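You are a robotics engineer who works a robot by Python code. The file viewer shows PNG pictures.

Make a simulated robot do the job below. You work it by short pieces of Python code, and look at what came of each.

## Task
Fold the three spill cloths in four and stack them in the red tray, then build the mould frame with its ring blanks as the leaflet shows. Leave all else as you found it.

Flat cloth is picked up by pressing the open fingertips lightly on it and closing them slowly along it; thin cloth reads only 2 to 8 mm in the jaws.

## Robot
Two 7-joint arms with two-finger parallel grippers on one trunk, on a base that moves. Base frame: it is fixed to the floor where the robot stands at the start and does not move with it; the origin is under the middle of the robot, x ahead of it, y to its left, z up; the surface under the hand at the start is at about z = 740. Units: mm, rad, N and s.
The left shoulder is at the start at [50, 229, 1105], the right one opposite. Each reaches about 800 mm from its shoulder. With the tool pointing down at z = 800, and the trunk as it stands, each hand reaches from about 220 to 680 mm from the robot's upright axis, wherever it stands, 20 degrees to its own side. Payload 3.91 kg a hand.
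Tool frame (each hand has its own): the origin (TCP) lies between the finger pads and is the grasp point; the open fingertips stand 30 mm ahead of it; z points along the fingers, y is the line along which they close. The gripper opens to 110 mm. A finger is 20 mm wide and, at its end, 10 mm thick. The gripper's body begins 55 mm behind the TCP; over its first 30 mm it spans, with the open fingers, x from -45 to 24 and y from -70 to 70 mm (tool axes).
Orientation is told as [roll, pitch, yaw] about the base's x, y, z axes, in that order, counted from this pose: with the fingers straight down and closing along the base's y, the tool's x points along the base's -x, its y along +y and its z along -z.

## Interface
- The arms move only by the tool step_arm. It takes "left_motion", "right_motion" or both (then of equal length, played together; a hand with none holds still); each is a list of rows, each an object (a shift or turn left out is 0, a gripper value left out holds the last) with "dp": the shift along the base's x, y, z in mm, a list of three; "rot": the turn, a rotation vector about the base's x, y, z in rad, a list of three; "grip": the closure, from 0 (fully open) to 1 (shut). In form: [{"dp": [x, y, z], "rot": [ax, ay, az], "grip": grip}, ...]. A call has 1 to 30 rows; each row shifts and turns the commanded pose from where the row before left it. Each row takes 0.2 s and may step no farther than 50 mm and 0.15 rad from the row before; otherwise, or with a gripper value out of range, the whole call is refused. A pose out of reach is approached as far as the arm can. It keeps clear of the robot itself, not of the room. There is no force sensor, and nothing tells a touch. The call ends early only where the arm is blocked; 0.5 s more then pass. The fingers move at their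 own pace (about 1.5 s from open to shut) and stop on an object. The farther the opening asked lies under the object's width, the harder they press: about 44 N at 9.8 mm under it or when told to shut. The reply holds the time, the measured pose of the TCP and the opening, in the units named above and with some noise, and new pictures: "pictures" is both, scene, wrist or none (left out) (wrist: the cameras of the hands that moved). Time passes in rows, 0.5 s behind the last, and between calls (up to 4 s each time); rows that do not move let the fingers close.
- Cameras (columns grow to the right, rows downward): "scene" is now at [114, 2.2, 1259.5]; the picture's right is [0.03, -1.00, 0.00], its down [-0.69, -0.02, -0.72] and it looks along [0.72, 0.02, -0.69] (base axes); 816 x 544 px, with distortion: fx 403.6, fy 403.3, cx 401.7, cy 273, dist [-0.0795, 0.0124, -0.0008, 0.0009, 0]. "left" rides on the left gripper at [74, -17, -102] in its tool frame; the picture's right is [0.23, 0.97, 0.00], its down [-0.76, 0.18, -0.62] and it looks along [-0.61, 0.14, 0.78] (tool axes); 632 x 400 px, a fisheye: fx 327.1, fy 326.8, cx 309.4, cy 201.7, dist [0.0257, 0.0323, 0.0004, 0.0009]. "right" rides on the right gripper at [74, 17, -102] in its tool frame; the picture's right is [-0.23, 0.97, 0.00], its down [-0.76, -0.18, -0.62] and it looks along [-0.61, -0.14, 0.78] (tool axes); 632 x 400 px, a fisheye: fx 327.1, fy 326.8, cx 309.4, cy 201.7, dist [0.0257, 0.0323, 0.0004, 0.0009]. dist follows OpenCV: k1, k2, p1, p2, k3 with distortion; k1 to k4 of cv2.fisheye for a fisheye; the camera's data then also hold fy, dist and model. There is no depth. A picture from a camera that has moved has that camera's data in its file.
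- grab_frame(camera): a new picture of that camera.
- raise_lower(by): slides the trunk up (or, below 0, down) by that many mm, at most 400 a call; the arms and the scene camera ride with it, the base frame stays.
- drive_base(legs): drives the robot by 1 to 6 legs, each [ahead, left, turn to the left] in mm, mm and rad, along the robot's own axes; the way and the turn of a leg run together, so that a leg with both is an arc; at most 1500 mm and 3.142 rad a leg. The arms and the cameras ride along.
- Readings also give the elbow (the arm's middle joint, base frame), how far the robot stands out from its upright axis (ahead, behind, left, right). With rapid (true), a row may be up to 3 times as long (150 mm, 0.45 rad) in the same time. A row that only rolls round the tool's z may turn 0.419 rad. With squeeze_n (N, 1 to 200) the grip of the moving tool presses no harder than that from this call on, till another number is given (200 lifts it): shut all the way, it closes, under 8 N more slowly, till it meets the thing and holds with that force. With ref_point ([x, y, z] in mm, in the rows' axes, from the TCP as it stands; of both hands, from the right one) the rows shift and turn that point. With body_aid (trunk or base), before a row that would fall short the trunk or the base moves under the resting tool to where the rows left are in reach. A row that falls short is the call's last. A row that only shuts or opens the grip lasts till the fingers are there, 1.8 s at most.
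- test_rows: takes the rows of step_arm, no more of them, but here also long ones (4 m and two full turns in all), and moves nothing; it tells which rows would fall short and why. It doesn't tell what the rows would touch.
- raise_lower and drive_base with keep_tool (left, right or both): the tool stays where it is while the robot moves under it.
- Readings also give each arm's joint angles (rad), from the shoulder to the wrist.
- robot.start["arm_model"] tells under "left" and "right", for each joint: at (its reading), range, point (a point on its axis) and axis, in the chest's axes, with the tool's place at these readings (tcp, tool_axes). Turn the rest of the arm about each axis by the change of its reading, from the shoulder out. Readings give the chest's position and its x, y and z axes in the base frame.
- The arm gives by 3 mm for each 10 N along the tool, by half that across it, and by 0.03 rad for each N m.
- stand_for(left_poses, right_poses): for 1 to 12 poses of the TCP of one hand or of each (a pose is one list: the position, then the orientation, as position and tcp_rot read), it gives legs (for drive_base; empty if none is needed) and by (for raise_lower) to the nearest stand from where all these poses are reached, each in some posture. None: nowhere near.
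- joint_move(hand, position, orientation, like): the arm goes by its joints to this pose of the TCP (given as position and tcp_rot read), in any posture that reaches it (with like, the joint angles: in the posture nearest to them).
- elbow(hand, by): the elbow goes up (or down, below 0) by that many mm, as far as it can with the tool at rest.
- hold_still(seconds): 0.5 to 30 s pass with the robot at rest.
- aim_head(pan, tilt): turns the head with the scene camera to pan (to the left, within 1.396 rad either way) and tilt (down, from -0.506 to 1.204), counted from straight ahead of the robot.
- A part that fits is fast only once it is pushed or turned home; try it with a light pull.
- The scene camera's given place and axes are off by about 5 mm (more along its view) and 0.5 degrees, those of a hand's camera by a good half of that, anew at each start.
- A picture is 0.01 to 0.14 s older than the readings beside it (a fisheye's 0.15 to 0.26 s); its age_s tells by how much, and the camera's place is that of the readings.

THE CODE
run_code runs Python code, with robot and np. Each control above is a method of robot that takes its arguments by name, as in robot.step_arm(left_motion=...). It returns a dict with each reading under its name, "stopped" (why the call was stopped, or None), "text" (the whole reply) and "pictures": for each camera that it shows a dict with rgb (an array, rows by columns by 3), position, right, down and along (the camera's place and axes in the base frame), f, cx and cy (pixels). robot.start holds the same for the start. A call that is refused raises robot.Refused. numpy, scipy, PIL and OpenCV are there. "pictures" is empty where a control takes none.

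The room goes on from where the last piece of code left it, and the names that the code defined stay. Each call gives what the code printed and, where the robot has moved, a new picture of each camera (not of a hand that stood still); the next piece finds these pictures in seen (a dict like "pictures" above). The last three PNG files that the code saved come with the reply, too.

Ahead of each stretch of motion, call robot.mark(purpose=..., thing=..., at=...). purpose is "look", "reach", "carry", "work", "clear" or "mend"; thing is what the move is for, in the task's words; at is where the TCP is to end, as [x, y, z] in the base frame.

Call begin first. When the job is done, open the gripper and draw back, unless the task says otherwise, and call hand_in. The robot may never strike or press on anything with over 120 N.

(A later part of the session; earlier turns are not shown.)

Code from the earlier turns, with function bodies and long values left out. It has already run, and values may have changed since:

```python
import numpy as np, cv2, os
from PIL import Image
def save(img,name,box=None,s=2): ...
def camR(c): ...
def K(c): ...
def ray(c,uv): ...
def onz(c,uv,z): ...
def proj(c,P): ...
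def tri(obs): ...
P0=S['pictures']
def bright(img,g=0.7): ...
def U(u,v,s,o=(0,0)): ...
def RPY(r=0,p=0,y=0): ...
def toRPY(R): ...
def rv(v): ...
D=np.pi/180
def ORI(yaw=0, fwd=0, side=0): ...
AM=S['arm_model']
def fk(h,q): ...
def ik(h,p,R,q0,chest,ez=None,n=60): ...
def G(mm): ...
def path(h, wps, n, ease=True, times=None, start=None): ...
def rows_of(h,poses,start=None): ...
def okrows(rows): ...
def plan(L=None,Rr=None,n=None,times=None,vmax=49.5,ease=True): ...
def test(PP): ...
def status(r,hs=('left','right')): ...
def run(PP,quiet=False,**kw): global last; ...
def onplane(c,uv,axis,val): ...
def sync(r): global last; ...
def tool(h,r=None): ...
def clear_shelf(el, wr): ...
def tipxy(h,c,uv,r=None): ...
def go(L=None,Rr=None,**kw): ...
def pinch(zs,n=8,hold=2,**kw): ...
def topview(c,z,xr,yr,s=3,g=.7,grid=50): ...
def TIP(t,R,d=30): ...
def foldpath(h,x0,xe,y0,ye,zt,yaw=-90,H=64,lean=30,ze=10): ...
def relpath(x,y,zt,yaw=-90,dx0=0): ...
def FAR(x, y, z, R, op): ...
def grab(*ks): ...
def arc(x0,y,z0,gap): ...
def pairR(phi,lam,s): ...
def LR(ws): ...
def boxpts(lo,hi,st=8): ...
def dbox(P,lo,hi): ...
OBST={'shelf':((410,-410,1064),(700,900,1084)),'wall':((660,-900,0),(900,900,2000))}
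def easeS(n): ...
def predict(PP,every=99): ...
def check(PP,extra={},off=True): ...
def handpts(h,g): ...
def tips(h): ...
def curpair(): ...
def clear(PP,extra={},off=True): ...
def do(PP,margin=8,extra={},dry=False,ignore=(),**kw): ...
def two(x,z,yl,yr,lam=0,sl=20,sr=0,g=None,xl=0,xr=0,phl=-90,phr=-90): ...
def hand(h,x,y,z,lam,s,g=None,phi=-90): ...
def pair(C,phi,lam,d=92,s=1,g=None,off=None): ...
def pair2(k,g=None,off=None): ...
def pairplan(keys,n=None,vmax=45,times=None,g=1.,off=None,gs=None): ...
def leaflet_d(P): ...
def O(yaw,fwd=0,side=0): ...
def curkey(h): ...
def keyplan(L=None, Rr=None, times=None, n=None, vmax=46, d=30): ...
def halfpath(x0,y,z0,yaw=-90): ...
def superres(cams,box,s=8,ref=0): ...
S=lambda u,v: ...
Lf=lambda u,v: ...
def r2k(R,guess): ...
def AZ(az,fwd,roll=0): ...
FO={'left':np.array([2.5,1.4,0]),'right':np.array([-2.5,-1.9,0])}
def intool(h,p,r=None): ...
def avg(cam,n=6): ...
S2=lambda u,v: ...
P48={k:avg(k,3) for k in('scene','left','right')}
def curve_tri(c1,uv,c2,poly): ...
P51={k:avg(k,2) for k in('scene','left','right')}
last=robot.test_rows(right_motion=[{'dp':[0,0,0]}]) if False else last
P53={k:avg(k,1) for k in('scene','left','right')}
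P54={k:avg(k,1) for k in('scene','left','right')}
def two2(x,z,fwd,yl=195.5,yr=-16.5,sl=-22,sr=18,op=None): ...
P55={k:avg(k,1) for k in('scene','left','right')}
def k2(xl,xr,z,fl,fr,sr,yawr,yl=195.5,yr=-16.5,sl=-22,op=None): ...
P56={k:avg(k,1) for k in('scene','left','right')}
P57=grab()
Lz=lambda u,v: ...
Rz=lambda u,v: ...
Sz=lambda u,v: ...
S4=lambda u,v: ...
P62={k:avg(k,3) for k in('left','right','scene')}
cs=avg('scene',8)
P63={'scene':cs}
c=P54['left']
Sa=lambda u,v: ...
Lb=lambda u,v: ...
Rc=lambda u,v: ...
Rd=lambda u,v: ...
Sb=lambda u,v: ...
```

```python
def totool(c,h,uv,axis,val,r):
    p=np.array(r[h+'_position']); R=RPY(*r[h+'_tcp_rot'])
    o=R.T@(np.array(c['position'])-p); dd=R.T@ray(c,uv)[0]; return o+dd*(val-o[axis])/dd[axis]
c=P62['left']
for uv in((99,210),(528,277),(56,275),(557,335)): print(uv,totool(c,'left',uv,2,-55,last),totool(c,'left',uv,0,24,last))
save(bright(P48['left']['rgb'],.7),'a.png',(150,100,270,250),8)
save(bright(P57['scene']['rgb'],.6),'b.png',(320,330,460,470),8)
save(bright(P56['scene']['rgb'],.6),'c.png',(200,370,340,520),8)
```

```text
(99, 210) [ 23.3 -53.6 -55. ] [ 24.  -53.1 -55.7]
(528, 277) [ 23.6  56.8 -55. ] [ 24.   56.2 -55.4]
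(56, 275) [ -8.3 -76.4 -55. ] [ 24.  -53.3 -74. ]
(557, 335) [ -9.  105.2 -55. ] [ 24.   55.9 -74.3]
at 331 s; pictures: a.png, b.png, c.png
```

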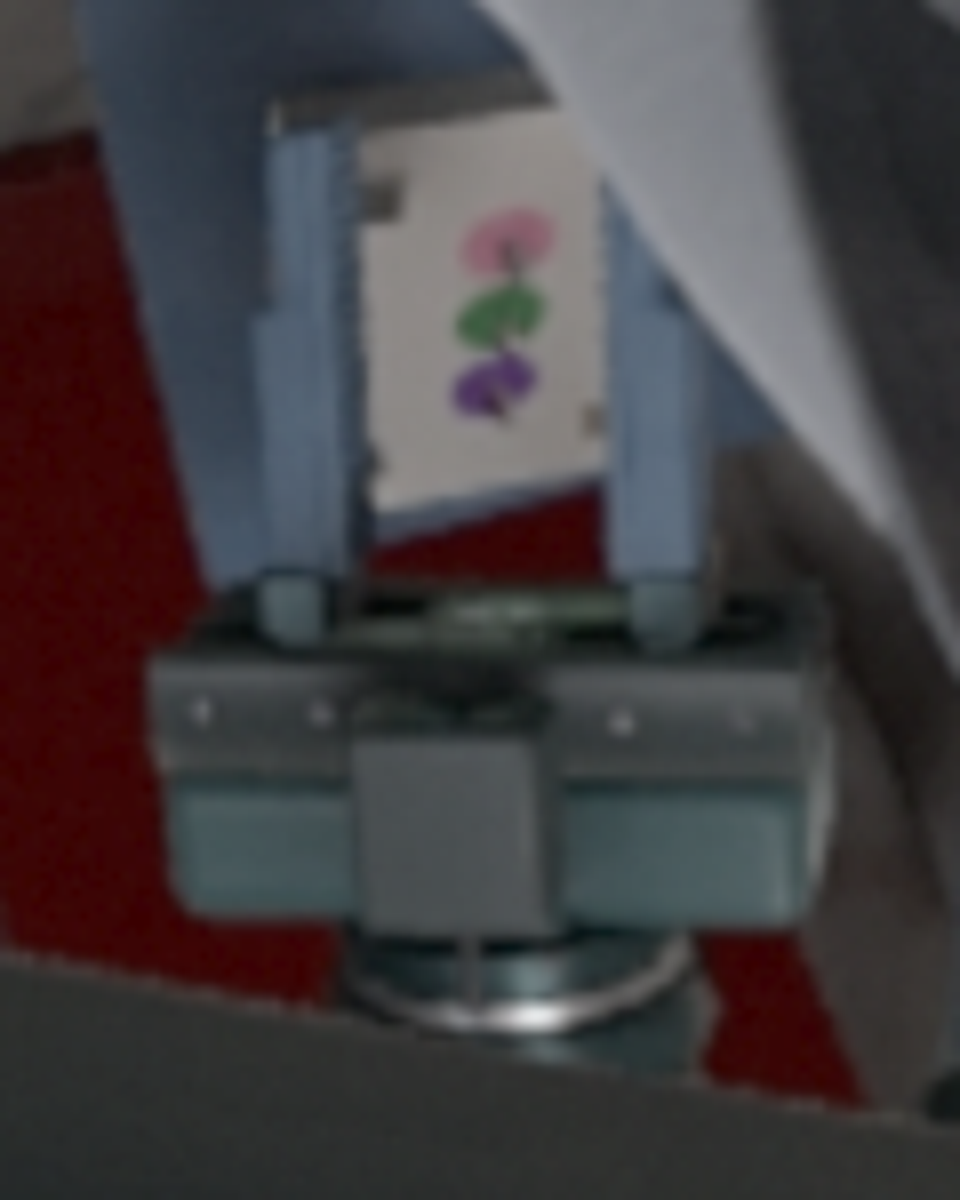

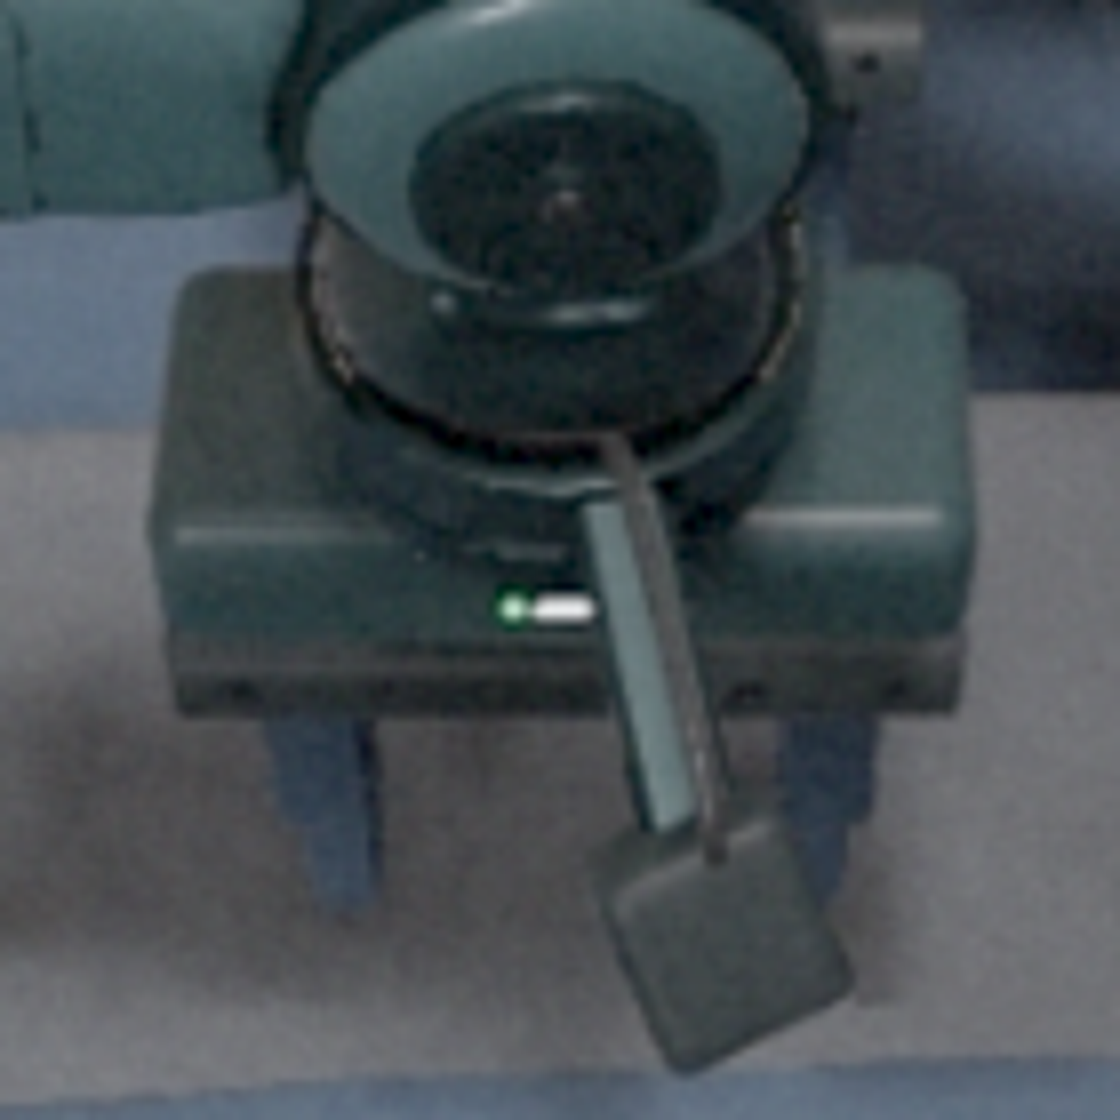

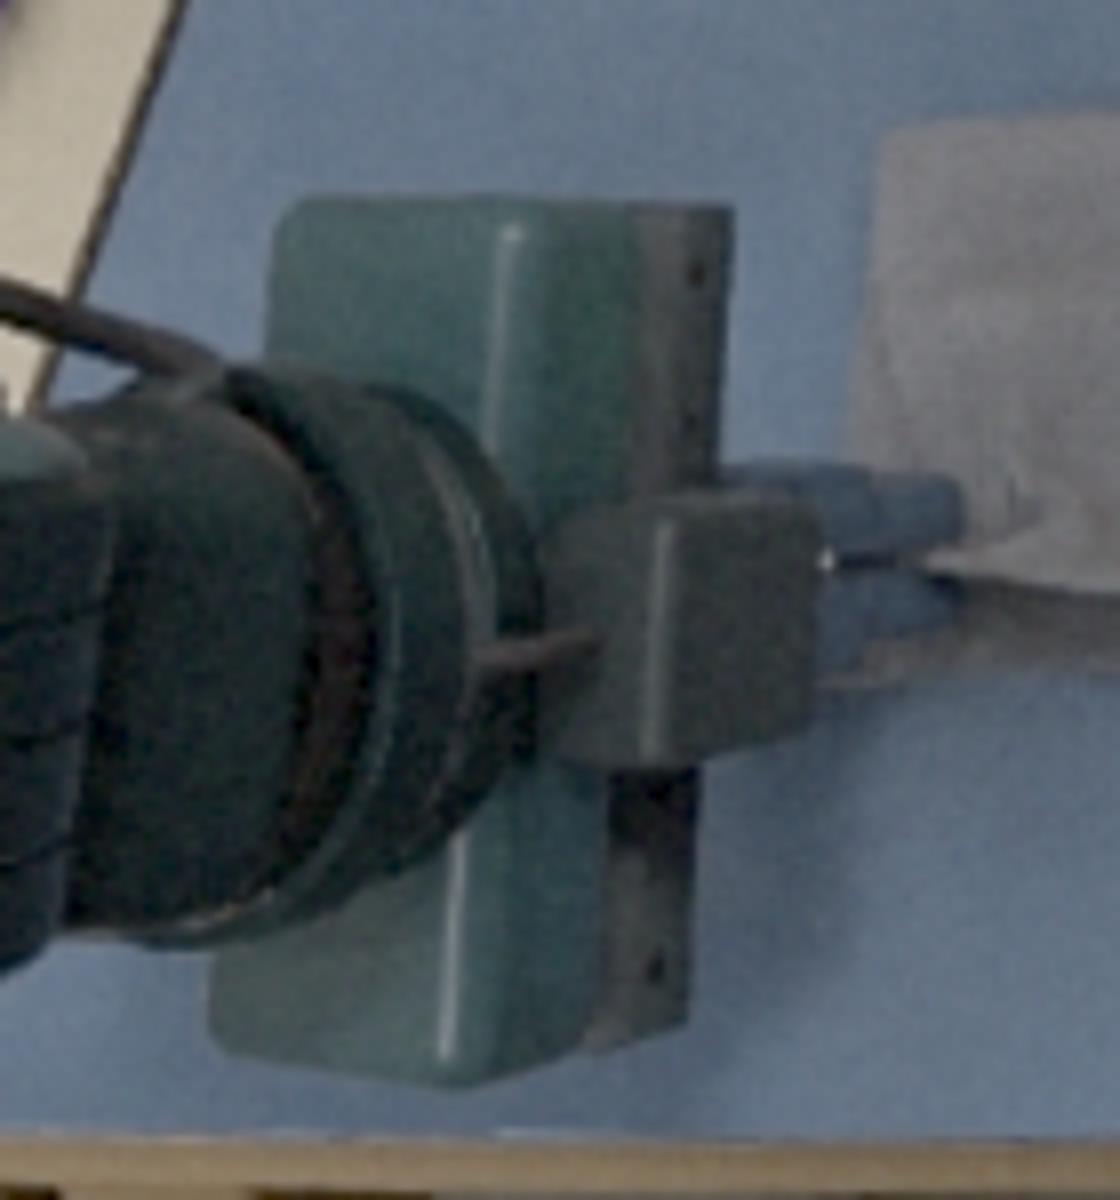

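```python
for c,uv in((P54['left'],(51,228)),(P54['left'],(26,118)),(P54['left'],(95,70)),(P54['left'],(160,25)),(P48['left'],(56,135)),(P48['left'],(50,260)),(P54['right'],(578,240)),(P54['right'],(602,130))):
    print(uv,np.round(onplane(c,uv,1,84)),np.round(c['position']))
def handpts(h,g):
    op=110*(1-g); sy=-17 if h=='left' else 17
    L=[boxpts((-24,-55.5,-112),(24,55.5,-55)),boxpts((-46,-18,-110),(-24,18,-55)),boxpts((60,sy-21,-135),(105,sy+21,-92))]
    for s in(1,-1):
        L.append(boxpts((-10,op/2,0),(10,op/2+10,30),5)*[1,s,1]); L.append(boxpts((-10,op/2,-55),(10,op/2+15,8),6)*[1,s,1])
    a=np.linspace(0,2*np.pi,24,endpoint=False)
    for z in range(-160,-110,10): L.append(np.c_[38*np.cos(a),38*np.sin(a),np.full(24,z)])
    for e in np.linspace(-1.4,1.4,9): L.append(np.c_[47*np.cos(e)*np.cos(a),47*np.cos(e)*np.sin(a),np.full(24,-190+47*np.sin(e))])
    return np.concatenate(L)
POS={'right':[('green',(503,-248,743),O(-96,0,0)),('pink',(572,-75,743),O(-96,0,18)),('purple',(625,-121,743),AZ(10,18)),('plate',(345,-297,762),O(-96))],
     'left':[('A',(526,-15,772),O(-48)),('B',(590,-26,772),O(-50)),('C',(549,-182,772),O(-5)),('D',(626,345,772),AZ(-7,18)),('farlong',(600,110,768),O(-96,4)),('farshort',(615,239,785),AZ(-6,12)),('s FR',(380,-361,775),O(-96)),('s NL',(305,-232,775),O(-96)),('s NR',(292,-353,775),O(-6))]}
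def wrist(t,R): return np.array(t,float)-R[:,2]*220
for bx,by,bz in((0,-140,935),(0,-110,935),(20,-130,935),(-20,-130,935)):
    print(bx,by,bz,{h[0]+':'+n:round(np.linalg.norm(wrist(t,R)-[bx+50,by+(229 if h=='left' else -229),bz])) for h in POS for n,t,R in POS[h]})
q=np.array(AM['left']['at']); q[3]=.05; p,R,pts,ax=fk('left',q); print(np.linalg.norm(pts[5]-pts[1])); q[3]=.6; p,R,pts,ax=fk('left',q); print(np.linalg.norm(pts[5]-pts[1]));q[3]=2.45; p,R,pts,ax=fk('left',q); print(np.linalg.norm(pts[5]-pts[1]))
```

```text
(51, 228) [  99.   84. 1013.] [ 251.  314. 1094.]
(26, 118) [ 30.  84. 905.] [ 251.  314. 1094.]
(95, 70) [ 84.  84. 839.] [ 251.  314. 1094.]
(160, 25) [135.  84. 757.] [ 251.  314. 1094.]
(56, 135) [ 102.   84. 1021.] [ 214.  350. 1313.]
(50, 260) [  90.   84. 1169.] [ 214.  350. 1313.]
(578, 240) [  95.   84. 1018.] [ 243. -131. 1100.]
(602, 130) [ 26.  84. 915.] [ 243. -131. 1100.]
0 -140 935 {'r:green': 470, 'r:pink': 569, 'r:purple': 561, 'r:plate': 307, 'l:A': 491, 'l:B': 555, 'l:C': 571, 'l:D': 575, 'l:farlong': 538, 'l:farshort': 546, 'l:s FR': 561, 'l:s NL': 414, 'l:s NR': 507}
0 -110 935 {'r:green': 463, 'r:pink': 558, 'r:purple': 549, 'r:plate': 302, 'l:A': 498, 'l:B': 562, 'l:C': 586, 'l:D': 562, 'l:farlong': 537, 'l:farshort': 538, 'l:s FR': 586, 'l:s NL': 438, 'l:s NR': 534}
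20 -130 935 {'r:green': 448, 'r:pink': 547, 'r:purple': 538, 'r:plate': 286, 'l:A': 473, 'l:B': 538, 'l:C': 558, 'l:D': 553, 'l:farlong': 517, 'l:farshort': 524, 'l:s FR': 558, 'l:s NL': 410, 'l:s NR': 507}
-20 -130 935 {'r:green': 487, 'r:pink': 584, 'r:purple': 575, 'r:plate': 324, 'l:A': 512, 'l:B': 577, 'l:C': 593, 'l:D': 588, 'l:farlong': 557, 'l:farshort': 562, 'l:s FR': 581, 'l:s NL': 434, 'l:s NR': 526}
610.8065081735351
594.567167549857
244.52455410623233
at 331 s; pictures: none, as the robot has not moved
```

```python
OBST['wall']=((655,-900,0),(900,900,2000))
OBST['shelf']=((408,-430,1063),(700,900,1082))
OBST['bracket']=((480,343,1048),(660,390,1064)); OBST['bracketv']=((645,343,935),(660,390,1064))
PP=keyplan(L=[(320,160,1165,-90,27,-16,32),(228,169,1050,-90,4,-20,40)],Rr=[(315,0,1160,-205,24,1,32),(233,-46,1020,-96,0,0,40)],times=[1,2.4])
robot.mark(purpose='reach',thing='green ring blank',at=[503,-250,774])
do(PP)
print(last['stands out'])
```

```text
{'left zmin': (1043, 26), 'right zmin': (1020, 26)}
27 rows: every row is in reach
left p [ 225.3  179.9 1078.1] err [-0.7  0.6 -0. ] rerr(deg) [ 0.1 -0.   0.1] open 39.6 elbow [202.9, 523.0, 1143.9] q [1.7, 0.801, -1.089, 2.293, 1.965, -1.58, 0.005]
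right p [ 231.6  -46.2 1049.4] err [-1.4 -0.2 -0.6] rerr(deg) [0.  0.2 0. ] open 39.7 elbow [189.1, -343.1, 1215.8] q [2.056, 0.756, -1.569, 2.231, -1.084, 1.616, 0.021]
chest [-72.6, 84.0, 1105.0] stopped None t 337.0
[360.0, 300.0, 510.0, 490.0]
at 337 s; pictures: scene, right, left
```

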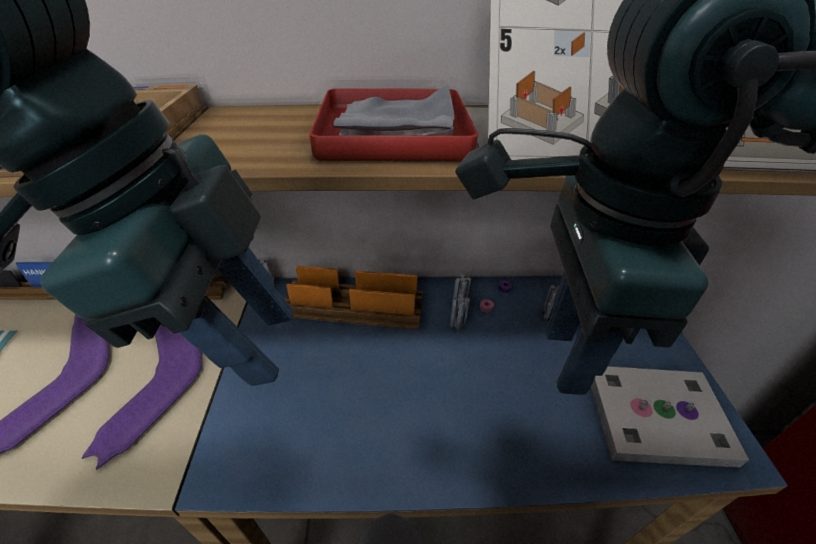

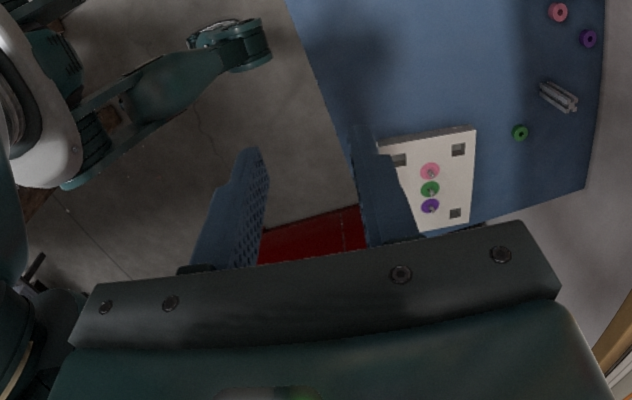

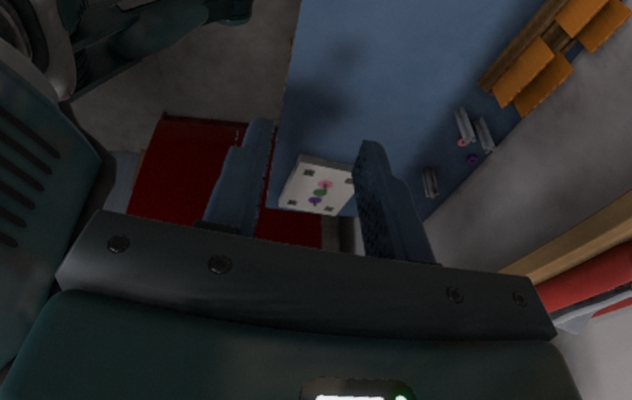

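```python
P64=grab(); c=P64['right']
for z in(0,80,150): print(z,np.round(onz(c,(270,50),z)),np.round(onz(c,(260,20),z)),np.round(onz(c,(240,70),z)))
print(tri([(c,(266,42)),(P64['left'],(250,8))]))
save(bright(c['rgb'],.55),'a.png',(0,0,330,260),4)
print('leg',[np.round(onz(P63['scene'],(u,v),z)) for u,v,z in((690,502,690),(722,500,690),(640,540,400))])
```

```text
0 [  44. -161.    0.] [ 52. -50.   0.] [ -84. -190.    0.]
80 [  59. -148.   80.] [ 66. -45.  80.] [ -61. -175.   80.]
150 [  72. -137.  150.] [ 79. -41. 150.] [ -40. -162.  150.]
(array([131.4, -68.8, 442.2]), [7.2, 7.2])
leg [array([ 238., -312.,  690.]), array([ 238., -359.,  690.]), array([ 271., -375.,  400.])]
at 337 s; pictures: a.png
```

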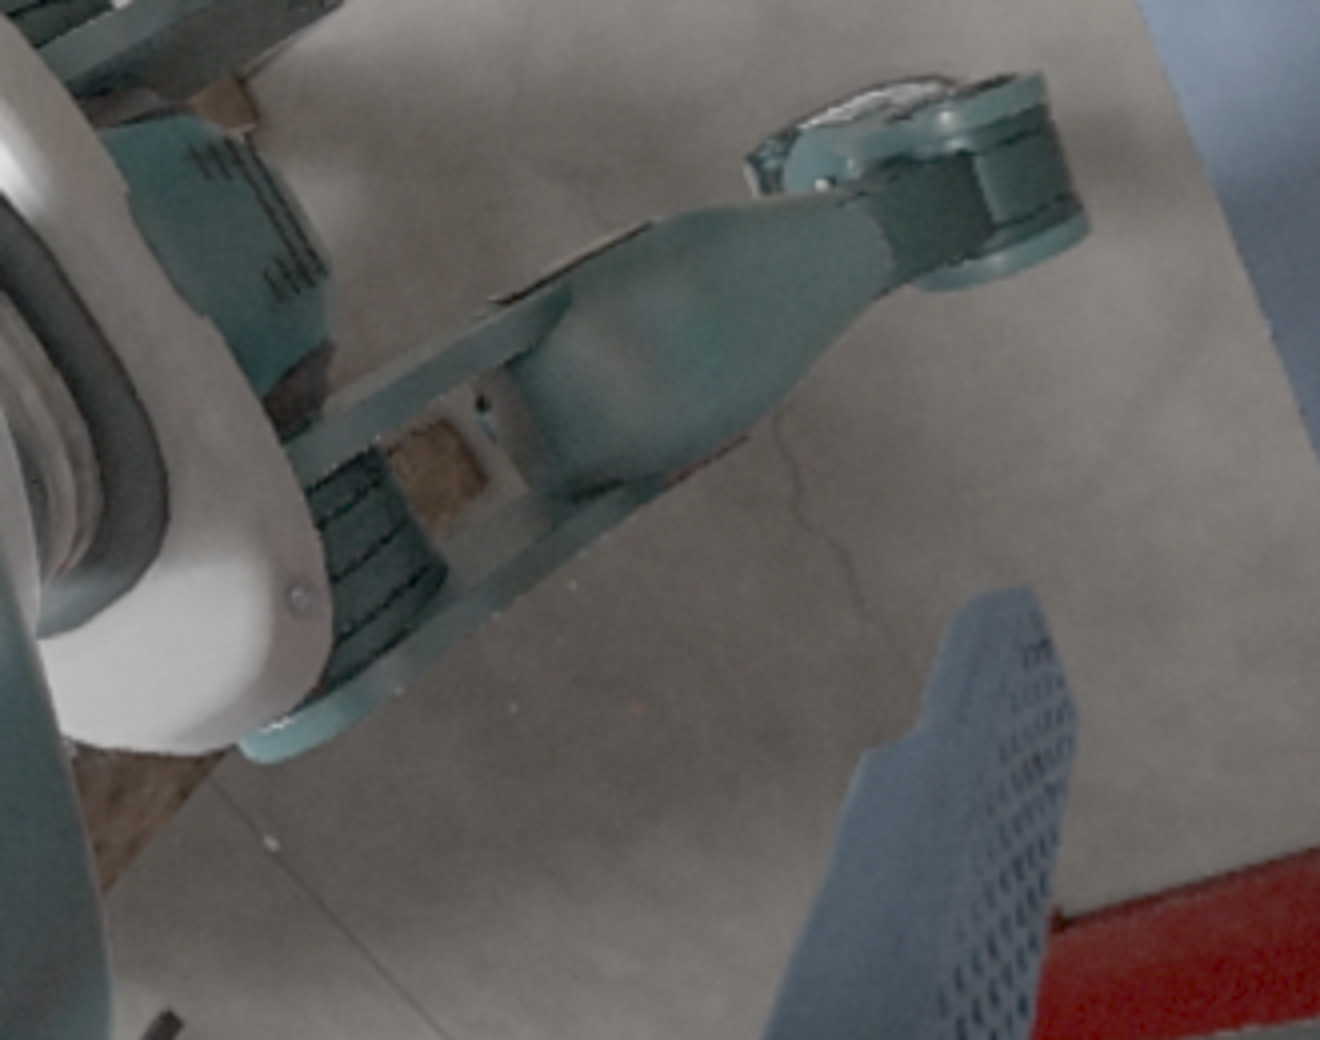

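```python
for z in(400,442,480): print(z,np.round(onz(c,(261,19),z)),np.round(onz(c,(272,57),z)),np.round(onz(c,(240,72),z)))
save(bright(P63['scene']['rgb'],.5),'a.png',(600,440,816,544),6)
save(bright(P64['left']['rgb'],.5),'b.png',(100,0,330,130),5)
save(bright(P51['left']['rgb'],.5),'c.png',(440,0,632,190),5)
```

```text
400 [126. -23. 400.] [ 116. -114.  400.] [  32. -120.  400.]
442 [133. -21. 442.] [ 124. -106.  442.] [  45. -112.  442.]
480 [140. -18. 480.] [131. -99. 480.] [  56. -105.  480.]
at 337 s; pictures: a.png, b.png, c.png
```

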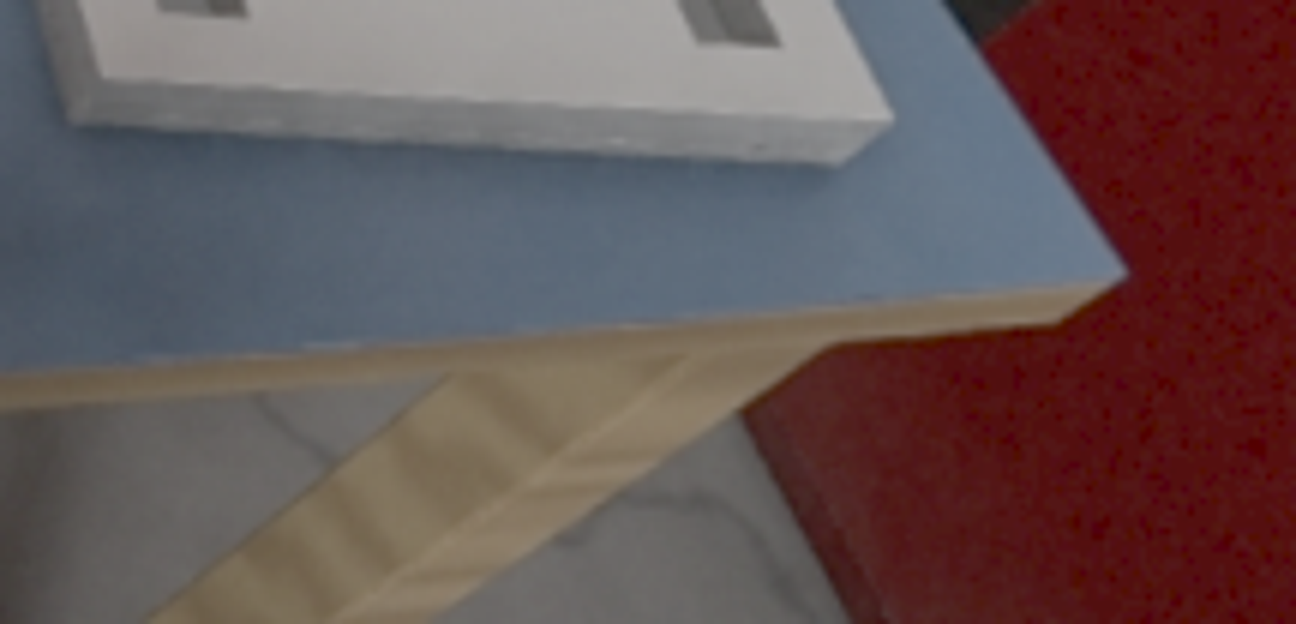

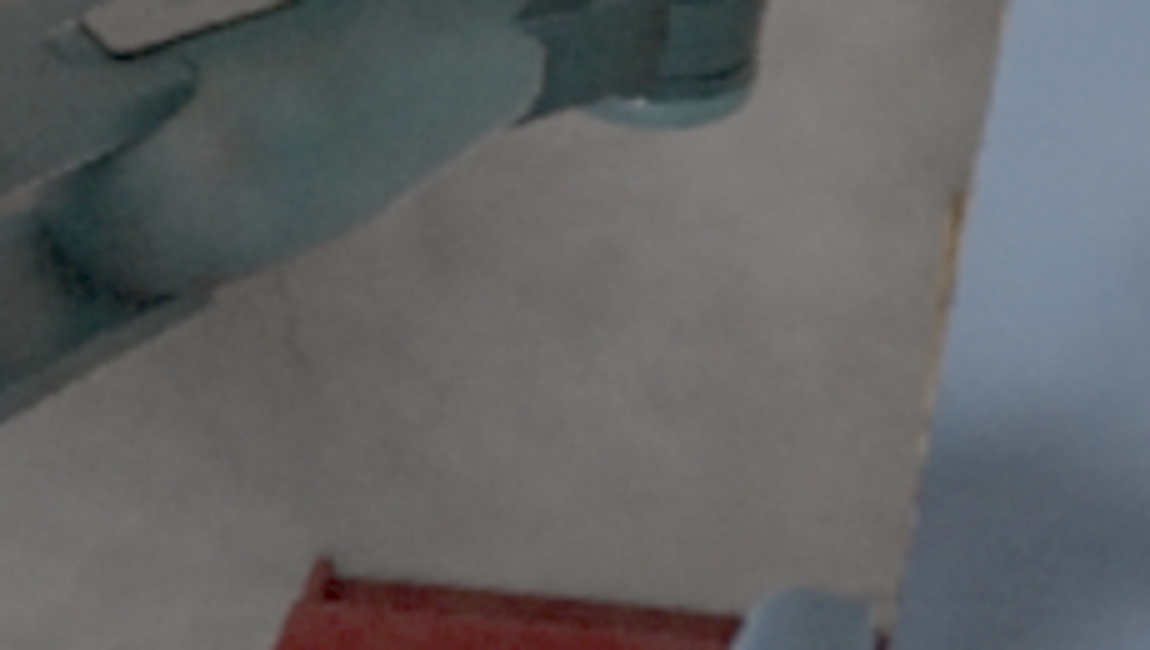

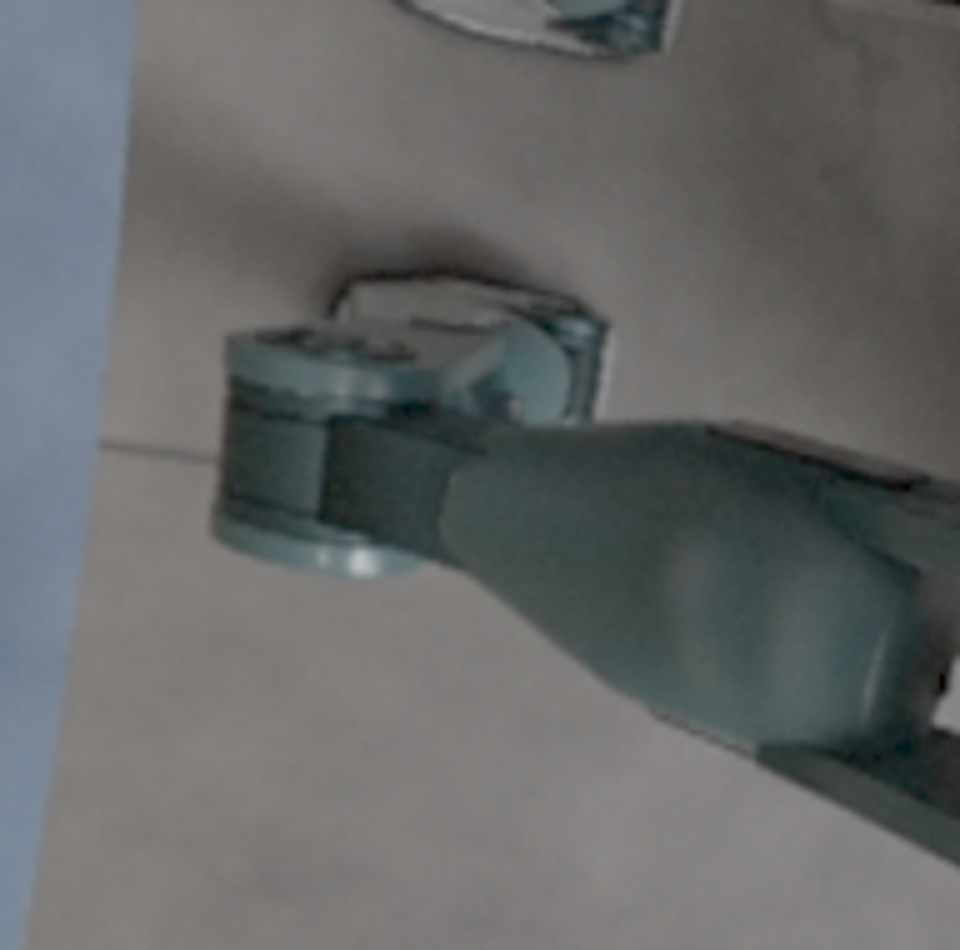

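```python
r=robot.drive_base(legs=[[90,-199,0]]); print(r['stopped'],r['robot x, y, heading'],r['chest position'],r['chest axes'],r['stands out']); sync(r)
print(r['left_position'],r['right_position'],r['left_elbow'],r['right_elbow'])
```

```text
None [17.1, -118.8, 0.004] [19.0, -115.4, 1105.0] [[1.0, 0.0026, 0.0002], [-0.0026, 1.0, -0.0003], [-0.0002, 0.0003, 1.0]] [360.0, 300.0, 510.0, 490.0]
[316.2, -18.8, 1078.3] [323.4, -245.2, 1049.6] [293.1, 324.2, 1143.8] [281.9, -541.9, 1217.0]
at 339 s; pictures: scene, right, left
```

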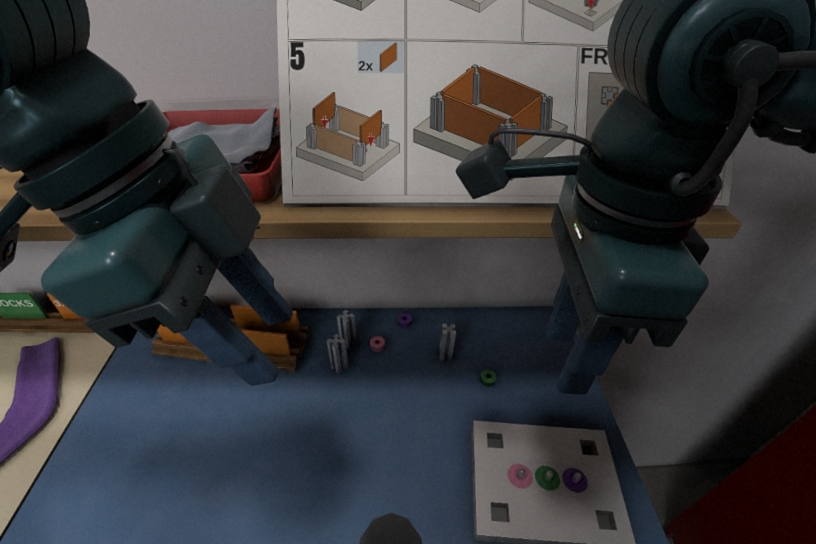

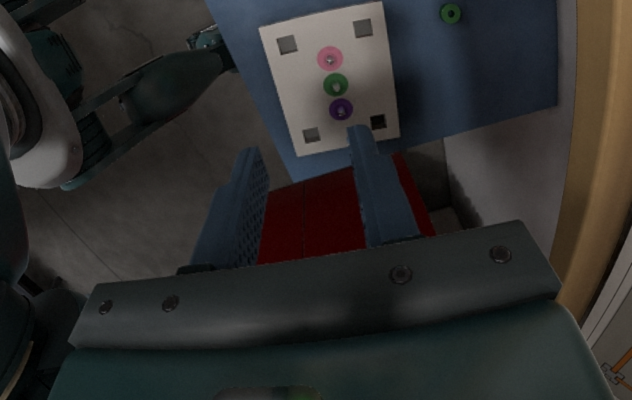

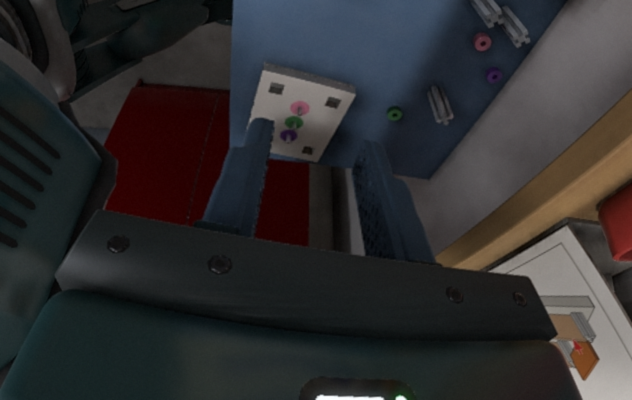

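```python
def snap(*ks,n=3):
    out={}
    for k in (ks or('left','right','scene')):
        L=[robot.grab_frame(camera=k)['pictures'][k] for i in range(n)]
        c=dict(L[0]); c['rgb']=np.mean([np.asarray(x['rgb'],np.float32) for x in L],0)
        c['f32']=c['rgb']; c['rgb']=c['rgb'].round().astype(np.uint8)
        for key in('position','right','down','along'): c[key]=np.mean([np.asarray(x[key],float) for x in L],0)
        c['name']=k; out[k]=c
    return out
P65=snap()
print({k:(v if k!='rgb' and k!='f32' else None) for k,v in P65['right'].items()})
r=robot.raise_lower(by=-170); print(r['stopped'],r['chest position'],r['chest axes'],r['stands out']); sync(r)
print(r['left_position'],r['right_position'],r['left_elbow'],r['right_elbow'])
P66=snap()
```

```text
{'position': array([ 348.1, -175. , 1152.1]), 'right': array([ 0.9, -0.3, -0. ]), 'down': array([-0.3, -0.7,  0.6]), 'along': array([-0.2, -0.6, -0.8]), 'f': 327.1, 'cx': 309.4, 'cy': 201.7, 'fy': 326.8, 'dist': array([0., 0., 0., 0.]), 'model': 'fisheye', 'age_s': 0.218, 'rgb': None, 'f32': None, 'name': 'right'}
None [18.9, -116.1, 934.9] [[1.0, 0.0026, 0.0], [-0.0026, 1.0, 0.0], [0.0, 0.0, 1.0]] [360.0, 300.0, 510.0, 490.0]
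[316.6, -19.7, 908.7] [323.9, -245.9, 879.9] [292.9, 324.0, 974.1] [282.1, -543.0, 1046.0]
at 342 s; pictures: scene, right, left
```

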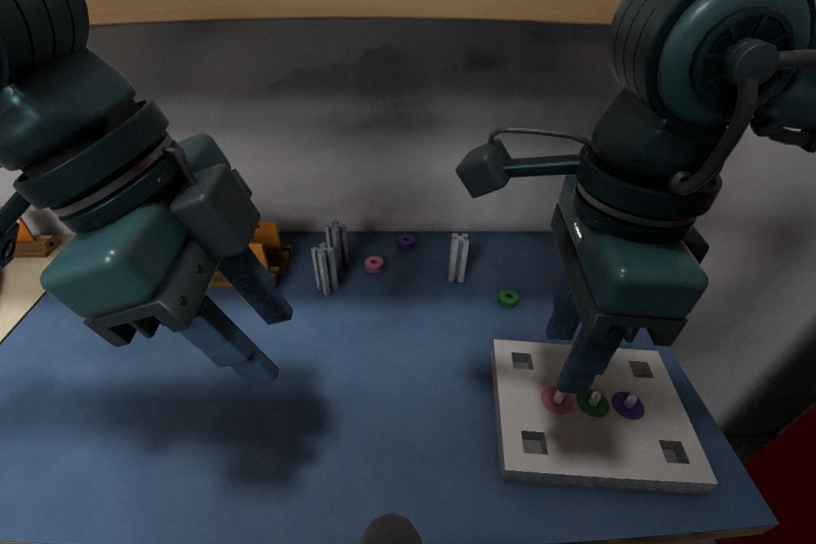

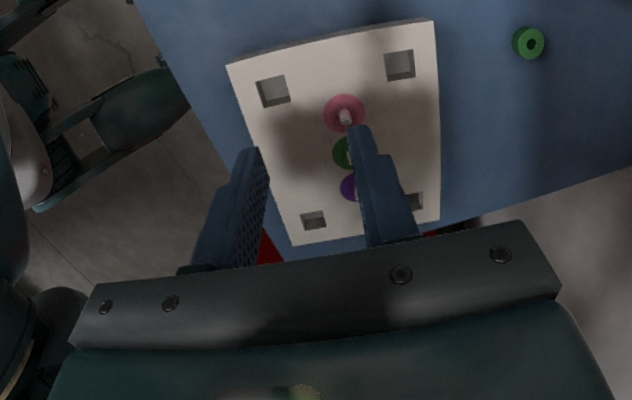

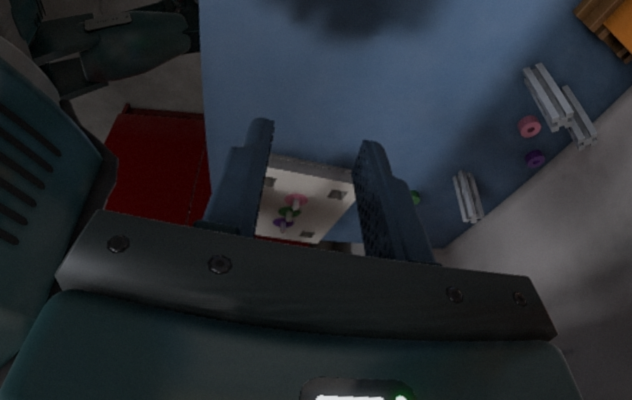

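```python
from scipy.optimize import least_squares
from scipy.ndimage import map_coordinates, gaussian_filter
def PJ(c,P): return np.asarray(proj(c,np.asarray(P,float).reshape(-1,3))).reshape(-1,2)
def seg(a,b,n,trim=.12):
    a=np.array(a,float);b=np.array(b,float); t=np.linspace(trim,1-trim,n)[:,None]
    return np.c_[a+(b-a)*t,np.tile((b-a)/np.linalg.norm(b-a),(n,1))]
def circ(c,r,n,a0=0,a1=360):
    a=np.radians(np.linspace(a0,a1,n,endpoint=(a1-a0)<360)); 
    return np.c_[c[0]+r*np.cos(a),c[1]+r*np.sin(a),np.full(n,c[2]),-np.sin(a),np.cos(a),np.zeros(n)]
def rect(cx,cy,z,hx,hy,n,trim=.15):
    Q=[(cx-hx,cy-hy,z),(cx+hx,cy-hy,z),(cx+hx,cy+hy,z),(cx-hx,cy+hy,z)]
    return np.concatenate([seg(Q[i],Q[(i+1)%4],n,trim) for i in range(4)])
def xf(E,R,t): return np.c_[E[:,:3]@R.T+t,E[:,3:]@R.T]
def pose(v): return rv([0,0,v[3]*D])@rv([v[4]*D,v[5]*D,0]) if len(v)>4 else rv([0,0,v[3]*D]),np.array(v[:3],float)
SH=dict(hx=71.5,hy=89.,sx=44.8,sy=61.,so=10.15,ps=33.5,rd=15.)
def plateE(S=None,socks=(0,1,2,3),discs=(0,1,2),outer=True):
    S=S or SH; L=[]
    if outer: L.append(rect(0,0,0,S['hx'],S['hy'],30,.04))
    for i,(a,b) in enumerate(((1,1),(1,-1),(-1,1),(-1,-1))):
        if i in socks: L.append(rect(a*S['sx'],b*S['sy'],0,S['so'],S['so'],8))
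    for i in discs: L.append(circ((0,(1-i)*S['ps'],0),S['rd'],36))
    return np.concatenate(L)
def img_of(c):
    if 'sm' not in c:
        I=np.asarray(c.get('f32',c['rgb']),np.float32); c['sm']=np.stack([gaussian_filter(I[...,k],.55) for k in range(3)],-1)
    return c['sm']
def find_edges(c,E,rad=3.,thr=2.):
    uv=PJ(c,E[:,:3]); t=PJ(c,E[:,:3]+.3*E[:,3:])-uv; t/=np.linalg.norm(t,axis=1,keepdims=True)+1e-9; nrm=np.c_[-t[:,1],t[:,0]]
    s=np.arange(-rad-1,rad+1.01,.25); I=img_of(c); prof=0
    for o in(-.8,0,.8):
        Q=uv[:,None]+s[None,:,None]*nrm[:,None]+o*t[:,None]
        prof=prof+np.stack([map_coordinates(I[...,k],[Q[...,1],Q[...,0]],order=3,mode='nearest',prefilter=False) for k in range(3)],-1)/3
    g=np.linalg.norm(prof[:,4:]-prof[:,:-4],axis=2); ss=s[2:-2]
    k=np.argmax((g*np.exp(-.5*(ss/(rad*1.1))**2))[:,1:-1],1)+1; i=np.arange(len(E))
    for _ in range(3): k=np.clip(k+np.where(g[i,k+1]>g[i,k],1,np.where(g[i,k-1]>g[i,k],-1,0)),1,len(ss)-2)
    a,b,cc=g[i,k-1],g[i,k],g[i,k+1]; off=ss[k]+.25*np.clip(.5*(a-cc)/(a-2*b+cc-1e-9),-1,1)
    H,W=I.shape[:2]; ok=(b>thr)&(b>=a)&(b>=cc)&(uv[:,0]>3)&(uv[:,0]<W-4)&(uv[:,1]>3)&(uv[:,1]<H-4)
    return uv+off[:,None]*nrm,nrm,ok,b
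def boxhit(o,P,R,t,lo,hi):
    # does the segment o->P pass through the box lo..hi (frame R,t)?
    a=(np.asarray(o,float)-t)@R; dd=(P-t)@R-a; dd=np.where(np.abs(dd)<1e-9,1e-9,dd)
    t0=(np.array(lo)-a)/dd; t1=(np.array(hi)-a)/dd
    tn=np.minimum(t0,t1).max(1); tf=np.maximum(t0,t1).min(1); return (tn<tf)&(tf>0)&(tn<.995)
def handstate(r=None):
    r=r or last
    return {h:(np.array(r[h+'_position'],float),RPY(*r[h+'_tcp_rot']),r[h+'_opening']) for h in('left','right')}
def hidden(c,P,HS,m=1.5,boxes=()):
    bad=np.zeros(len(P),bool); o=np.array(c['position'],float)
    for h,(p,R,op) in HS.items():
        own=c.get('name')==h; mm=m if own else m+7; t=p+(R@FO[h] if own else 0); sy=-17 if h=='left' else 17
        B=[((-24,-55.5,-112),(24,55.5,-55)),((-46,-18,-110),(-24,18,-55))]
        for s in(1,-1):
            for (y0,y1,z0,z1) in((op/2,op/2+10,0,30),(op/2,op/2+15,-55,9)): B.append(((-10,min(s*y0,s*y1),z0),(10,max(s*y0,s*y1),z1)))
        if not own: B+=[((60,sy-21,-135),(105,sy+21,-92)),((-45,-45,-240),(45,45,-110))]
        for lo,hi in B: bad|=boxhit(o,P,R,t,np.array(lo)-mm,np.array(hi)+mm)
    for R,t,lo,hi in boxes: bad|=boxhit(o,P,R,t,lo,hi)
    return bad
def fit(views,x0,rads=(5,3,2,1.5),prior=None,fs=.35,verbose=True):
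    # views: list of (cam, edges(x), mask(E) or None); prior: array of sigmas
    x=np.array(x0,float); x0=x.copy()
    for rad in rads:
        M=[]
        for c,f,mask in views:
            E=f(x); q,nrm,ok,b=find_edges(c,E,rad)
            if mask is not None: ok&=~mask(E[:,:3])
            M.append((q,nrm,ok,np.clip(b/8,.3,1)))
        def res(x):
            out=[(((PJ(c,f(x)[ok,:3])-q[ok])*nrm[ok]).sum(1))*w[ok] for (c,f,_),(q,nrm,ok,w) in zip(views,M) if ok.any()]
            if prior is not None: out.append((x-x0)/np.array(prior)*.2)
            return np.concatenate(out)
        s=least_squares(res,x,loss='cauchy',f_scale=max(fs,rad/5),diff_step=None,x_scale=1.); x=s.x
    r=res(x); J=s.jac; sig=1.48*np.median(np.abs(r)); cov=np.linalg.pinv(J.T@J)*sig**2
    if verbose: print('n',[int(m[2].sum()) for m in M],'sig %.2f px'%sig,'x',np.round(x,2).tolist(),'+-',np.round(np.sqrt(np.diag(cov)),2).tolist())
    return x,M
def overlay(c,Es,name,box=None,s=5,g=.6,pad=12,mask=None):
    if not isinstance(Es,list): Es=[Es]
    uvs=[PJ(c,E[:,:3] if mask is None else E[~mask(E[:,:3]),:3]) for E in Es]; A=np.concatenate(uvs); H,W=c['rgb'].shape[:2]
    if box is None: box=(max(0,int(A[:,0].min())-pad),max(0,int(A[:,1].min())-pad),min(W,int(A[:,0].max())+pad),min(H,int(A[:,1].max())+pad))
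    s=min(s,1400/(box[2]-box[0]),1200/(box[3]-box[1]))
    im=np.array(Image.fromarray(bright(c['rgb'],g)).crop(box).resize((int((box[2]-box[0])*s),int((box[3]-box[1])*s)),Image.BICUBIC))
    for uv,col in zip(uvs,((255,0,0),(0,255,0),(255,255,0),(0,255,255),(255,0,255))*4):
        for u,v in uv:
            if np.isfinite(u+v): cv2.circle(im,(int(round(((u+.5-box[0])*s-.5)*16)),int(round(((v+.5-box[1])*s-.5)*16))),22,col,-1,cv2.LINE_AA,4)
    if name: Image.fromarray(im).save(name); print(name,box,round(s,2))
    return im
HS66=handstate(); HS65={h:(p+[-.4,.8,169.7],R,o) for h,(p,R,o) in HS66.items()}
E=xf(plateE(),*pose([345,-300,759,-6]))
overlay(P66['right'],E,'a.png'); overlay(P66['scene'],E,'b.png'); overlay(P65['right'],E,'c.png')
```

```text
a.png (224, 0, 458, 248) 4.84
b.png (484, 326, 728, 493) 5
c.png (254, 0, 415, 161) 5
at 342 s; pictures: a.png, b.png, c.png
```

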